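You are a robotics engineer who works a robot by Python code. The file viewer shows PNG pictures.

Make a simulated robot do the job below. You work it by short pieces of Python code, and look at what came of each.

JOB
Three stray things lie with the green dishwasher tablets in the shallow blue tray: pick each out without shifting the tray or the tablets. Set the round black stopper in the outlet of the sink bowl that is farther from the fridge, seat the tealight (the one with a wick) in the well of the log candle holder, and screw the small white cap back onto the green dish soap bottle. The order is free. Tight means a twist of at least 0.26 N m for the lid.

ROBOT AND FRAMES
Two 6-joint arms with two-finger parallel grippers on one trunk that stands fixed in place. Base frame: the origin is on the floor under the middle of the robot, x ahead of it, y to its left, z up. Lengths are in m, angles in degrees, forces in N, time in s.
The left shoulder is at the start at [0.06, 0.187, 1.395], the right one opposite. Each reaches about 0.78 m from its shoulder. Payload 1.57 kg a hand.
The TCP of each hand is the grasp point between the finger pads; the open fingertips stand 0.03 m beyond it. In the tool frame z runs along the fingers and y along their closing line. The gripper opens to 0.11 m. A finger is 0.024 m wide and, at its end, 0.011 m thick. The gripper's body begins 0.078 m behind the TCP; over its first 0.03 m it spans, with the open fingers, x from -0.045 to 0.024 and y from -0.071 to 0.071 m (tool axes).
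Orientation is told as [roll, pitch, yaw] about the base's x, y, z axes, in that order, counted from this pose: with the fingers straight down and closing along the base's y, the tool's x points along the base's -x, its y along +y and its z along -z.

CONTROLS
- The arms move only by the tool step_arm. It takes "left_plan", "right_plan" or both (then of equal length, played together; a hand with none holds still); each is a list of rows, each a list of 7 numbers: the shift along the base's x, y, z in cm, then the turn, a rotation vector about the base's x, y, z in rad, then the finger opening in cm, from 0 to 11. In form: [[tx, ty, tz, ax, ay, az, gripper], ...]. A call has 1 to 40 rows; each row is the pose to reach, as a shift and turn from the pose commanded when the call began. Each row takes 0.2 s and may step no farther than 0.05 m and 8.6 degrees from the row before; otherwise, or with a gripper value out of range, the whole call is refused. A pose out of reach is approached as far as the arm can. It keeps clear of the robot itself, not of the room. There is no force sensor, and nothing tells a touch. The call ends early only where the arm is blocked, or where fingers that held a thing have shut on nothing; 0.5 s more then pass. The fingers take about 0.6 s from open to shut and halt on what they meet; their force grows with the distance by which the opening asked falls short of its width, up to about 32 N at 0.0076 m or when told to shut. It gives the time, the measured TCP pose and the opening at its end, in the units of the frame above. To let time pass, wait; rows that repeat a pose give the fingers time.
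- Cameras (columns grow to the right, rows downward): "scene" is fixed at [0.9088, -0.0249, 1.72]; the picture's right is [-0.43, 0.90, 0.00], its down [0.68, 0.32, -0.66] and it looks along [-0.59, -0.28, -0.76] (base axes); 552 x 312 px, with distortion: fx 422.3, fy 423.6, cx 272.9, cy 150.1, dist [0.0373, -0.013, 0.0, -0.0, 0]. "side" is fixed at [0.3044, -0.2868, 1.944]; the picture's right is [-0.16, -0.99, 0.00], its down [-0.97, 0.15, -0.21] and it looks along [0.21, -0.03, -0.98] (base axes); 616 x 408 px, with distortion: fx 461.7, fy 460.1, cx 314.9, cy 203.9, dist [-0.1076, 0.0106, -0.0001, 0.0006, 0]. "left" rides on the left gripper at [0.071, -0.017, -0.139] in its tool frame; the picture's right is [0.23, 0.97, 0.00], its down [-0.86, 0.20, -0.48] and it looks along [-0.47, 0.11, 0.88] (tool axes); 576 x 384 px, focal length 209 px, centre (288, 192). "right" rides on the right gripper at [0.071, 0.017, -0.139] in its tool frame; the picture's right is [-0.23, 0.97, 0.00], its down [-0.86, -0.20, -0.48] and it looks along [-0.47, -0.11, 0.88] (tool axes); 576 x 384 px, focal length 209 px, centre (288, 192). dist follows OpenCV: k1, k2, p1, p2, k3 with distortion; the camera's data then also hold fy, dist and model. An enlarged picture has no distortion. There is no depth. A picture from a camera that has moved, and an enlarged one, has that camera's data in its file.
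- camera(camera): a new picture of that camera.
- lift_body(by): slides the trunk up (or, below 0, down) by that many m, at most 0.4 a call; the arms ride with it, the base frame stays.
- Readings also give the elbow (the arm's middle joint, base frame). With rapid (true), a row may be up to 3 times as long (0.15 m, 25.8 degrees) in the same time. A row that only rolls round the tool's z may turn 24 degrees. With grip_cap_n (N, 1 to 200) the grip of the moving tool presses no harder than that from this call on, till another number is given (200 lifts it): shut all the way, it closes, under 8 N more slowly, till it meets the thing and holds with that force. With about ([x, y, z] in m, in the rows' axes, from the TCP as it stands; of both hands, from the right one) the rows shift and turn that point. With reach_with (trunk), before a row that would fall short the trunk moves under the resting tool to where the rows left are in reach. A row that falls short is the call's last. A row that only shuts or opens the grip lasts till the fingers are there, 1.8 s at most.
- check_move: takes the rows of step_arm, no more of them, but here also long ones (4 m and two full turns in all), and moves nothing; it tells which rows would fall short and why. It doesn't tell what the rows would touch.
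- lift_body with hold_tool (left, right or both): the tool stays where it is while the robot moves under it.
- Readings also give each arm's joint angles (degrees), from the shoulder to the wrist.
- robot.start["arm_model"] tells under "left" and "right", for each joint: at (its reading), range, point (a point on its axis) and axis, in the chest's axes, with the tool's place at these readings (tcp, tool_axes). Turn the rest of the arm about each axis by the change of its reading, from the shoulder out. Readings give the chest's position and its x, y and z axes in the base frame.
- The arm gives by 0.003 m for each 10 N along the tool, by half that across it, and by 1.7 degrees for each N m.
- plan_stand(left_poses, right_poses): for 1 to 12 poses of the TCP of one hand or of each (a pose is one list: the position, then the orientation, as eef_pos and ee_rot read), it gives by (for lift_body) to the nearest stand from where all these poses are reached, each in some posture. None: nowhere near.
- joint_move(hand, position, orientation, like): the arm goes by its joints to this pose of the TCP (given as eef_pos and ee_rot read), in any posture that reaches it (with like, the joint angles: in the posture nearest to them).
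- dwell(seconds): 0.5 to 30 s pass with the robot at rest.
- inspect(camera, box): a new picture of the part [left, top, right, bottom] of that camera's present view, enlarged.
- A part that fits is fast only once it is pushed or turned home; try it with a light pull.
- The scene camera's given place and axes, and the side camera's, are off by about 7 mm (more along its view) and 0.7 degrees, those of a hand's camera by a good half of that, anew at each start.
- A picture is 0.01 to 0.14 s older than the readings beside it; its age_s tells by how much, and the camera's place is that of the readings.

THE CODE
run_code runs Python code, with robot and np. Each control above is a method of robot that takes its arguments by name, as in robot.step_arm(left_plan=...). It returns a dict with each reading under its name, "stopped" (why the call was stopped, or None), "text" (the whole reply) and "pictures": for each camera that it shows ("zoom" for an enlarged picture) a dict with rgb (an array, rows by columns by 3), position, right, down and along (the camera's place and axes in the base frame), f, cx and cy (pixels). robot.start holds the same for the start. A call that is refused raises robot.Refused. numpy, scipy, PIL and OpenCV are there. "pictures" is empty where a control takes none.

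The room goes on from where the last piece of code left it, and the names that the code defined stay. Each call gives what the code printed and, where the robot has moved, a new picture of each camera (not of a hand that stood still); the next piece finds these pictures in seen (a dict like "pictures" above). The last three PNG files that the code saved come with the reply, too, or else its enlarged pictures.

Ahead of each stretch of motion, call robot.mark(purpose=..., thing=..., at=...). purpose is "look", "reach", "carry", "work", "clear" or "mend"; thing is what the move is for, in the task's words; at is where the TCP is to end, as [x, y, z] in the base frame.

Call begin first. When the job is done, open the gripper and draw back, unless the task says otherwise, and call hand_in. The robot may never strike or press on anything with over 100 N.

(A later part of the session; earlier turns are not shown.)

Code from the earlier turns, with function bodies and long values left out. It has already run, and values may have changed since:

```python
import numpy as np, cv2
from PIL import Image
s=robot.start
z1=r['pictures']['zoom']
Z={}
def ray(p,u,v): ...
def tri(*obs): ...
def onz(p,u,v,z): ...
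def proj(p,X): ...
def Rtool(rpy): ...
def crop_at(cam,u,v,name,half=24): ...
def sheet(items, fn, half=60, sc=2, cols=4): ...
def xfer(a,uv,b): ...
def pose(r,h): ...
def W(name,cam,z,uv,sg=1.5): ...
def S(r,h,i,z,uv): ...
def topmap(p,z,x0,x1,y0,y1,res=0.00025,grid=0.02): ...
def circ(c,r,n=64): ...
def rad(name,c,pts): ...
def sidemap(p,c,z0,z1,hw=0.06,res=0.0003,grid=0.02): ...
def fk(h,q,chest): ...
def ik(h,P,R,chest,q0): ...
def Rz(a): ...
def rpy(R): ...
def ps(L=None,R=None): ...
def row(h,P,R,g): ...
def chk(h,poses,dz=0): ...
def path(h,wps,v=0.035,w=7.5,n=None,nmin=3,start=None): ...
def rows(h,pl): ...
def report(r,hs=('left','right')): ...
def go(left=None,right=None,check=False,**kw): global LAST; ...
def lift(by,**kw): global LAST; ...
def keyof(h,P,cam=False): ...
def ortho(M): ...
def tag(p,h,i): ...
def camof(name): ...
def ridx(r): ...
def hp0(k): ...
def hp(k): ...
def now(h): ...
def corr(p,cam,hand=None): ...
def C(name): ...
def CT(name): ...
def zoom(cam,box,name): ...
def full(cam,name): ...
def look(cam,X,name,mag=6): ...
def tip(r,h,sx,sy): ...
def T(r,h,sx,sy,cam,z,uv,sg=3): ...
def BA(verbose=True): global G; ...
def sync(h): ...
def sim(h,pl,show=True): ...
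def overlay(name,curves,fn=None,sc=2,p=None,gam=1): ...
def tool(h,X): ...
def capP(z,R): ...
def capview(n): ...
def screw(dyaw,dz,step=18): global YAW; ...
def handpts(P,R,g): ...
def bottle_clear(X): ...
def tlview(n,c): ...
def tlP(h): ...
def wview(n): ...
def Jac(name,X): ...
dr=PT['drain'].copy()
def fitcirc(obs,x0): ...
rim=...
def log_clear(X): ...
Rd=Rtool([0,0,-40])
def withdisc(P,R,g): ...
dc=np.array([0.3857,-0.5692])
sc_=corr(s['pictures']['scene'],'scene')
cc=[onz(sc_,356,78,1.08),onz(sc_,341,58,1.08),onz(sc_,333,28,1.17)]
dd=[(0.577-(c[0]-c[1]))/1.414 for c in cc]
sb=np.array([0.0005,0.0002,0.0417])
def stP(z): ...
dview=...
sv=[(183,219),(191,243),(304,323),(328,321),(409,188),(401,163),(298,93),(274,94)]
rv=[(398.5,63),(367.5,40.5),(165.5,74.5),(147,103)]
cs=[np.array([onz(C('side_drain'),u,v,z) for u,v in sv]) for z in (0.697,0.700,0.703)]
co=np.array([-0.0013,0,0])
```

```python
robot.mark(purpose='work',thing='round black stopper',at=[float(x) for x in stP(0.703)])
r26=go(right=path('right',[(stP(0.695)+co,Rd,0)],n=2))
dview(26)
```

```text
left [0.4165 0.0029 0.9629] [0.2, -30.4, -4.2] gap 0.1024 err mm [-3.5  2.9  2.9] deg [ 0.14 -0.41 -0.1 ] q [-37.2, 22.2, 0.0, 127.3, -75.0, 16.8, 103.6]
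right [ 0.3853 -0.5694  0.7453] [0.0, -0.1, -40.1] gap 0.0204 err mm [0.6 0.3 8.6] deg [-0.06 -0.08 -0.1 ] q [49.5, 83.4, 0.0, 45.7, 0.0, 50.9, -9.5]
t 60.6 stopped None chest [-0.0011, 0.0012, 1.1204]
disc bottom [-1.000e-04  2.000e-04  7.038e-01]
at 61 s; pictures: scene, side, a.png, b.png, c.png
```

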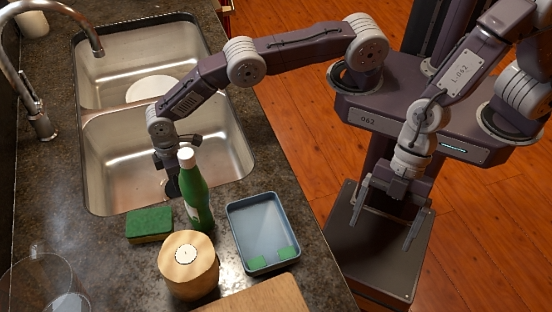

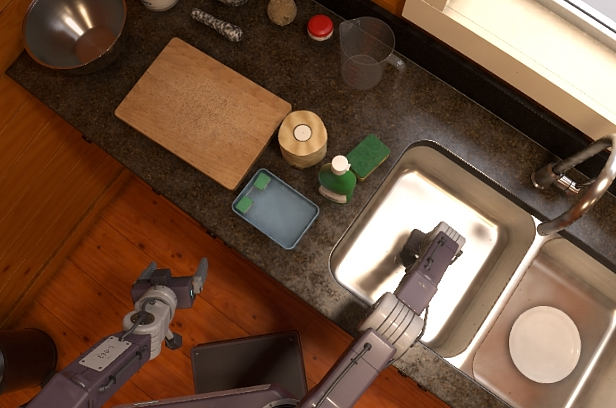

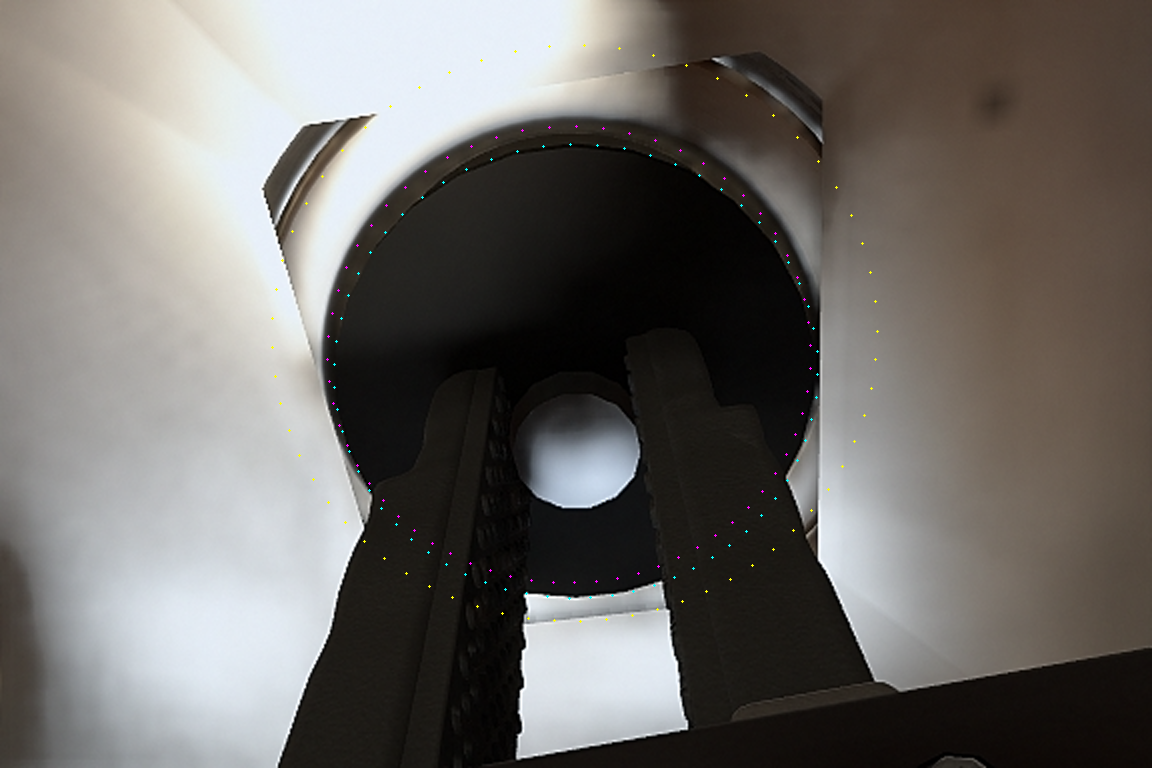

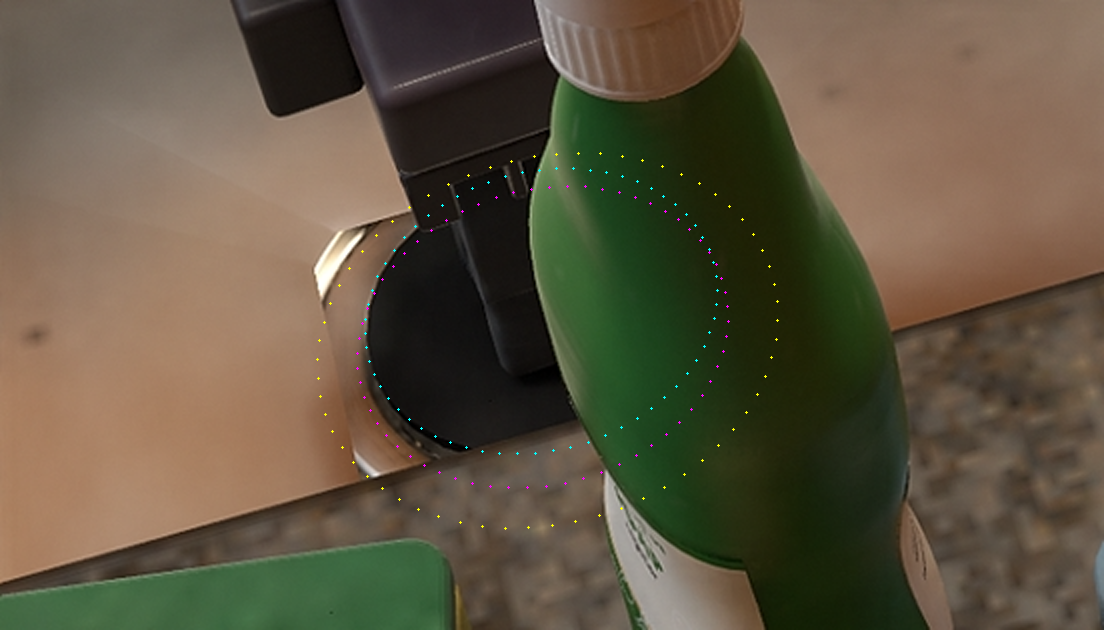

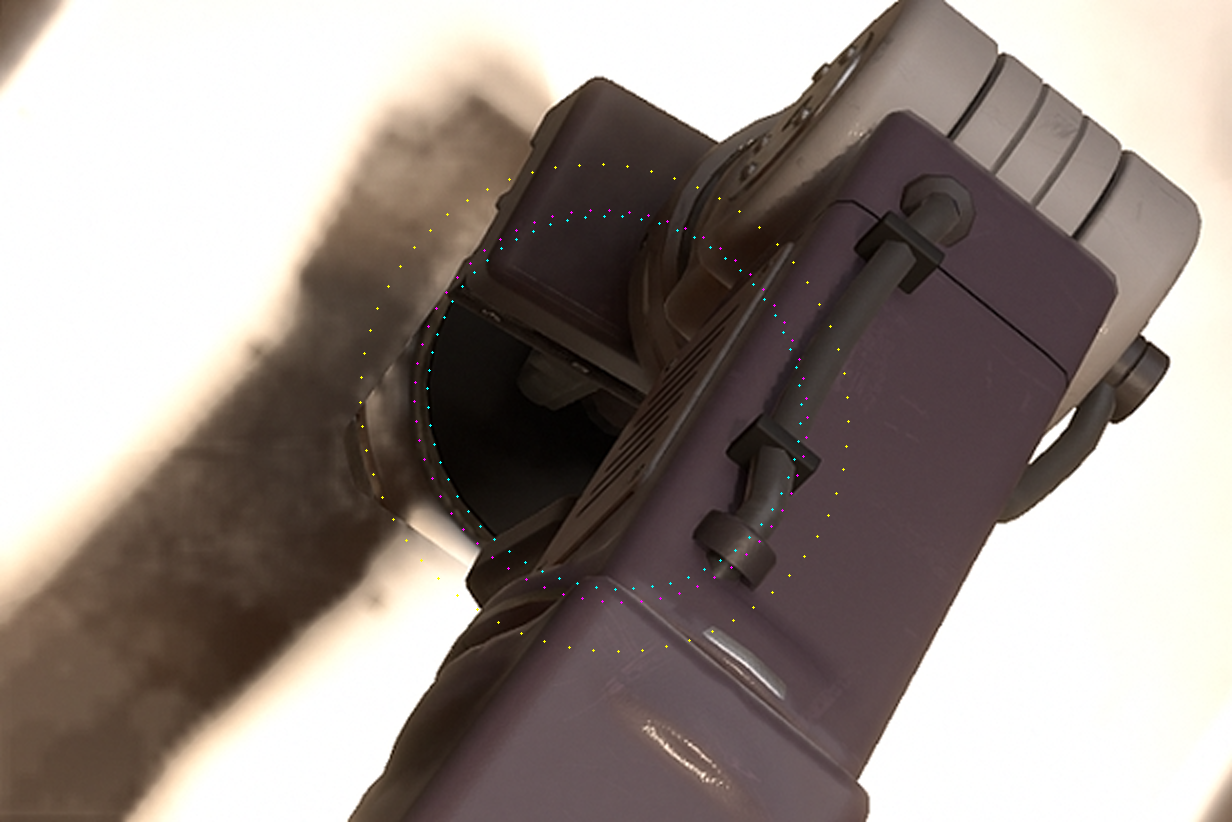

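```python
Pe=stP(0.7025)+co;Pend=np.array([0.335,-0.46,1.06])
robot.mark(purpose='clear',thing='round black stopper',at=[float(x) for x in Pend])
pl=[(Pe,Rd,0),(Pe,Rd,4.5)]+path('right',[(Pe+[0,0,0.05],Rd,5.0),(Pe+[-0.005,0.01,0.21],Rd,7.0),(Pend,Rd,8.0)],v=0.038,start=(Pe,Rd,4.5))
ck=go(right=pl,check=True);cl=min(bottle_clear(handpts(*x)) for x in pl);print(ck,cl)
if 'every' in ck[1] and cl>0.04:
    r27=go(right=pl)
    look('right',[dc[0],dc[1],.705],'e_right',4);a=overlay('e_right',[circ([dc[0],dc[1],.7085],.0425)],sc=1)
    look('scene',[dc[0],dc[1],.705],'e_scene',6);b=overlay('e_scene',[circ([dc[0],dc[1],.7085],.0425)],sc=1)
    Image.fromarray(np.hstack([a,cv2.resize(b,(673,384))])).save('a.png')
    zoom('scene',[110,135,330,312],'e2_scene');overlay('e2_scene',[],'b.png')
    zoom('side',[220,100,400,260],'e3_side');Image.fromarray(np.hstack([z1['rgb'],Z['e3_side']['rgb']])).save('c.png')
```

```text
(15, 'every row is in reach') 0.135
left [4.188e-01 3.000e-04 9.623e-01] [0.5, -30.3, -4.5] gap 0.1024 err mm [-1.2  0.3  2.3] deg [ 0.41 -0.33 -0.25] q [-37.2, 22.2, 0.0, 127.3, -74.8, 16.8, 103.4]
right [ 0.3377 -0.4616  1.058 ] [0.0, 0.4, -40.0] gap 0.0791 err mm [ 2.7 -1.6 -2. ] deg [0.26 0.31 0.  ] q [44.5, 23.4, 0.0, 89.4, -0.1, 67.3, -4.5]
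t 64.3 stopped None chest [0.0008, -0.002, 1.1193]
at 64 s; pictures: scene, right, side, a.png, b.png, c.png
```

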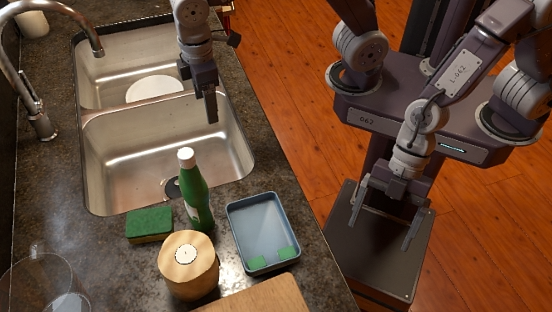

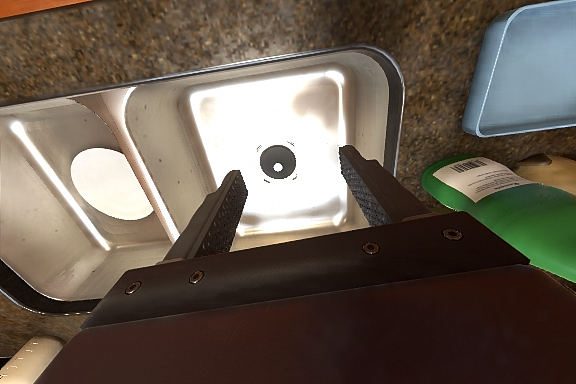

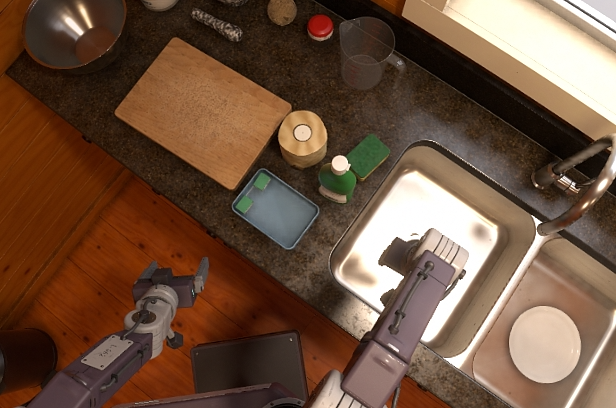

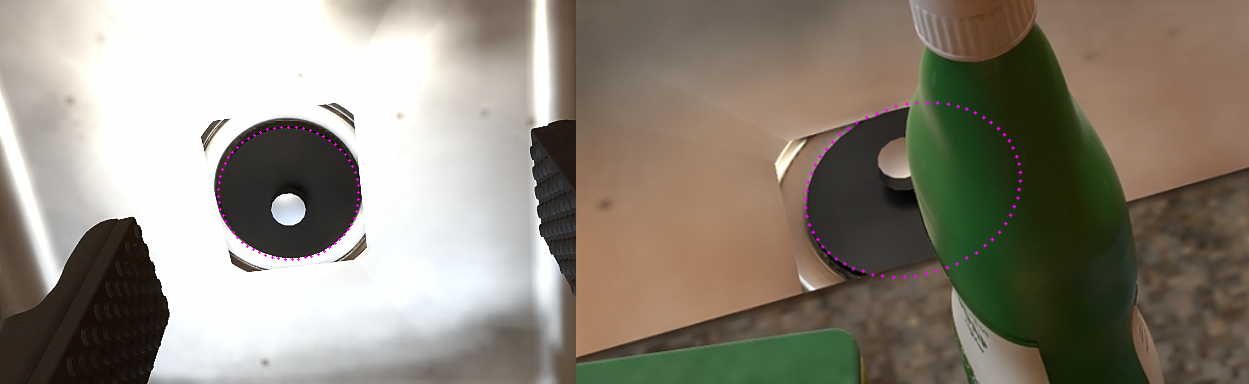

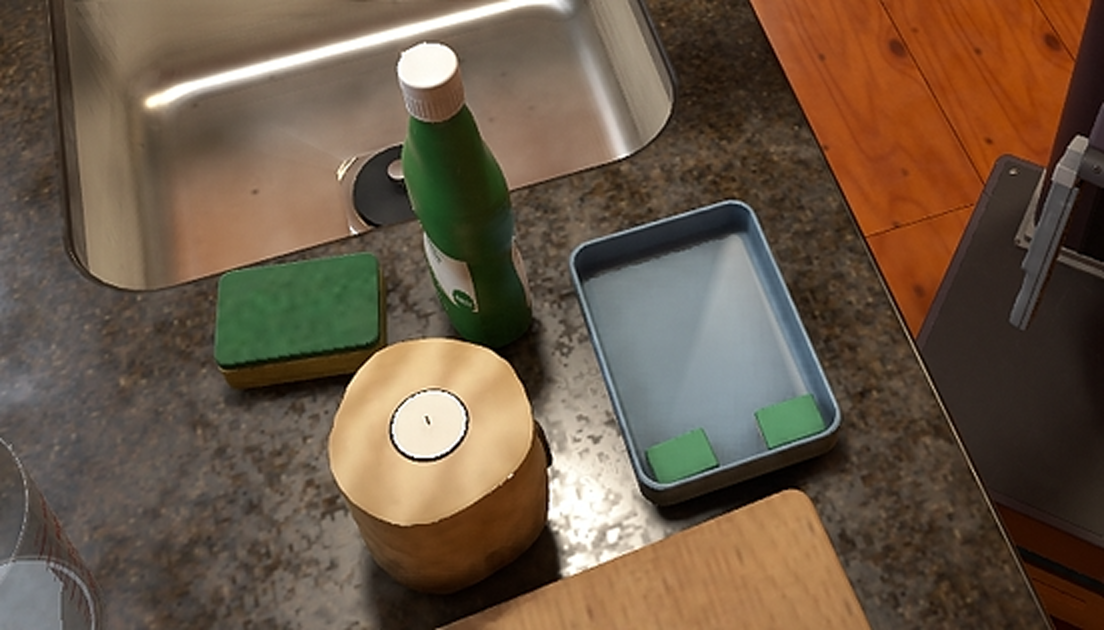

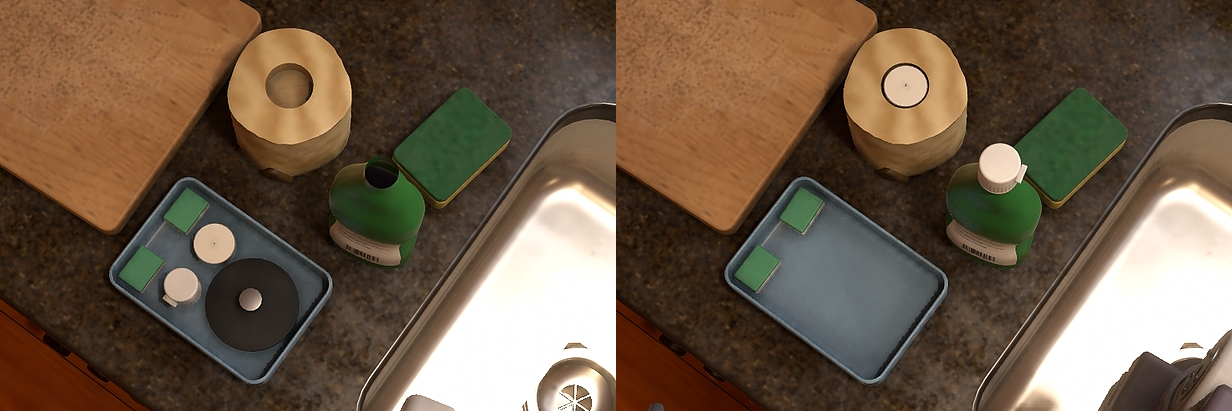

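Request:
hand_in()

```text
Handed in.
```

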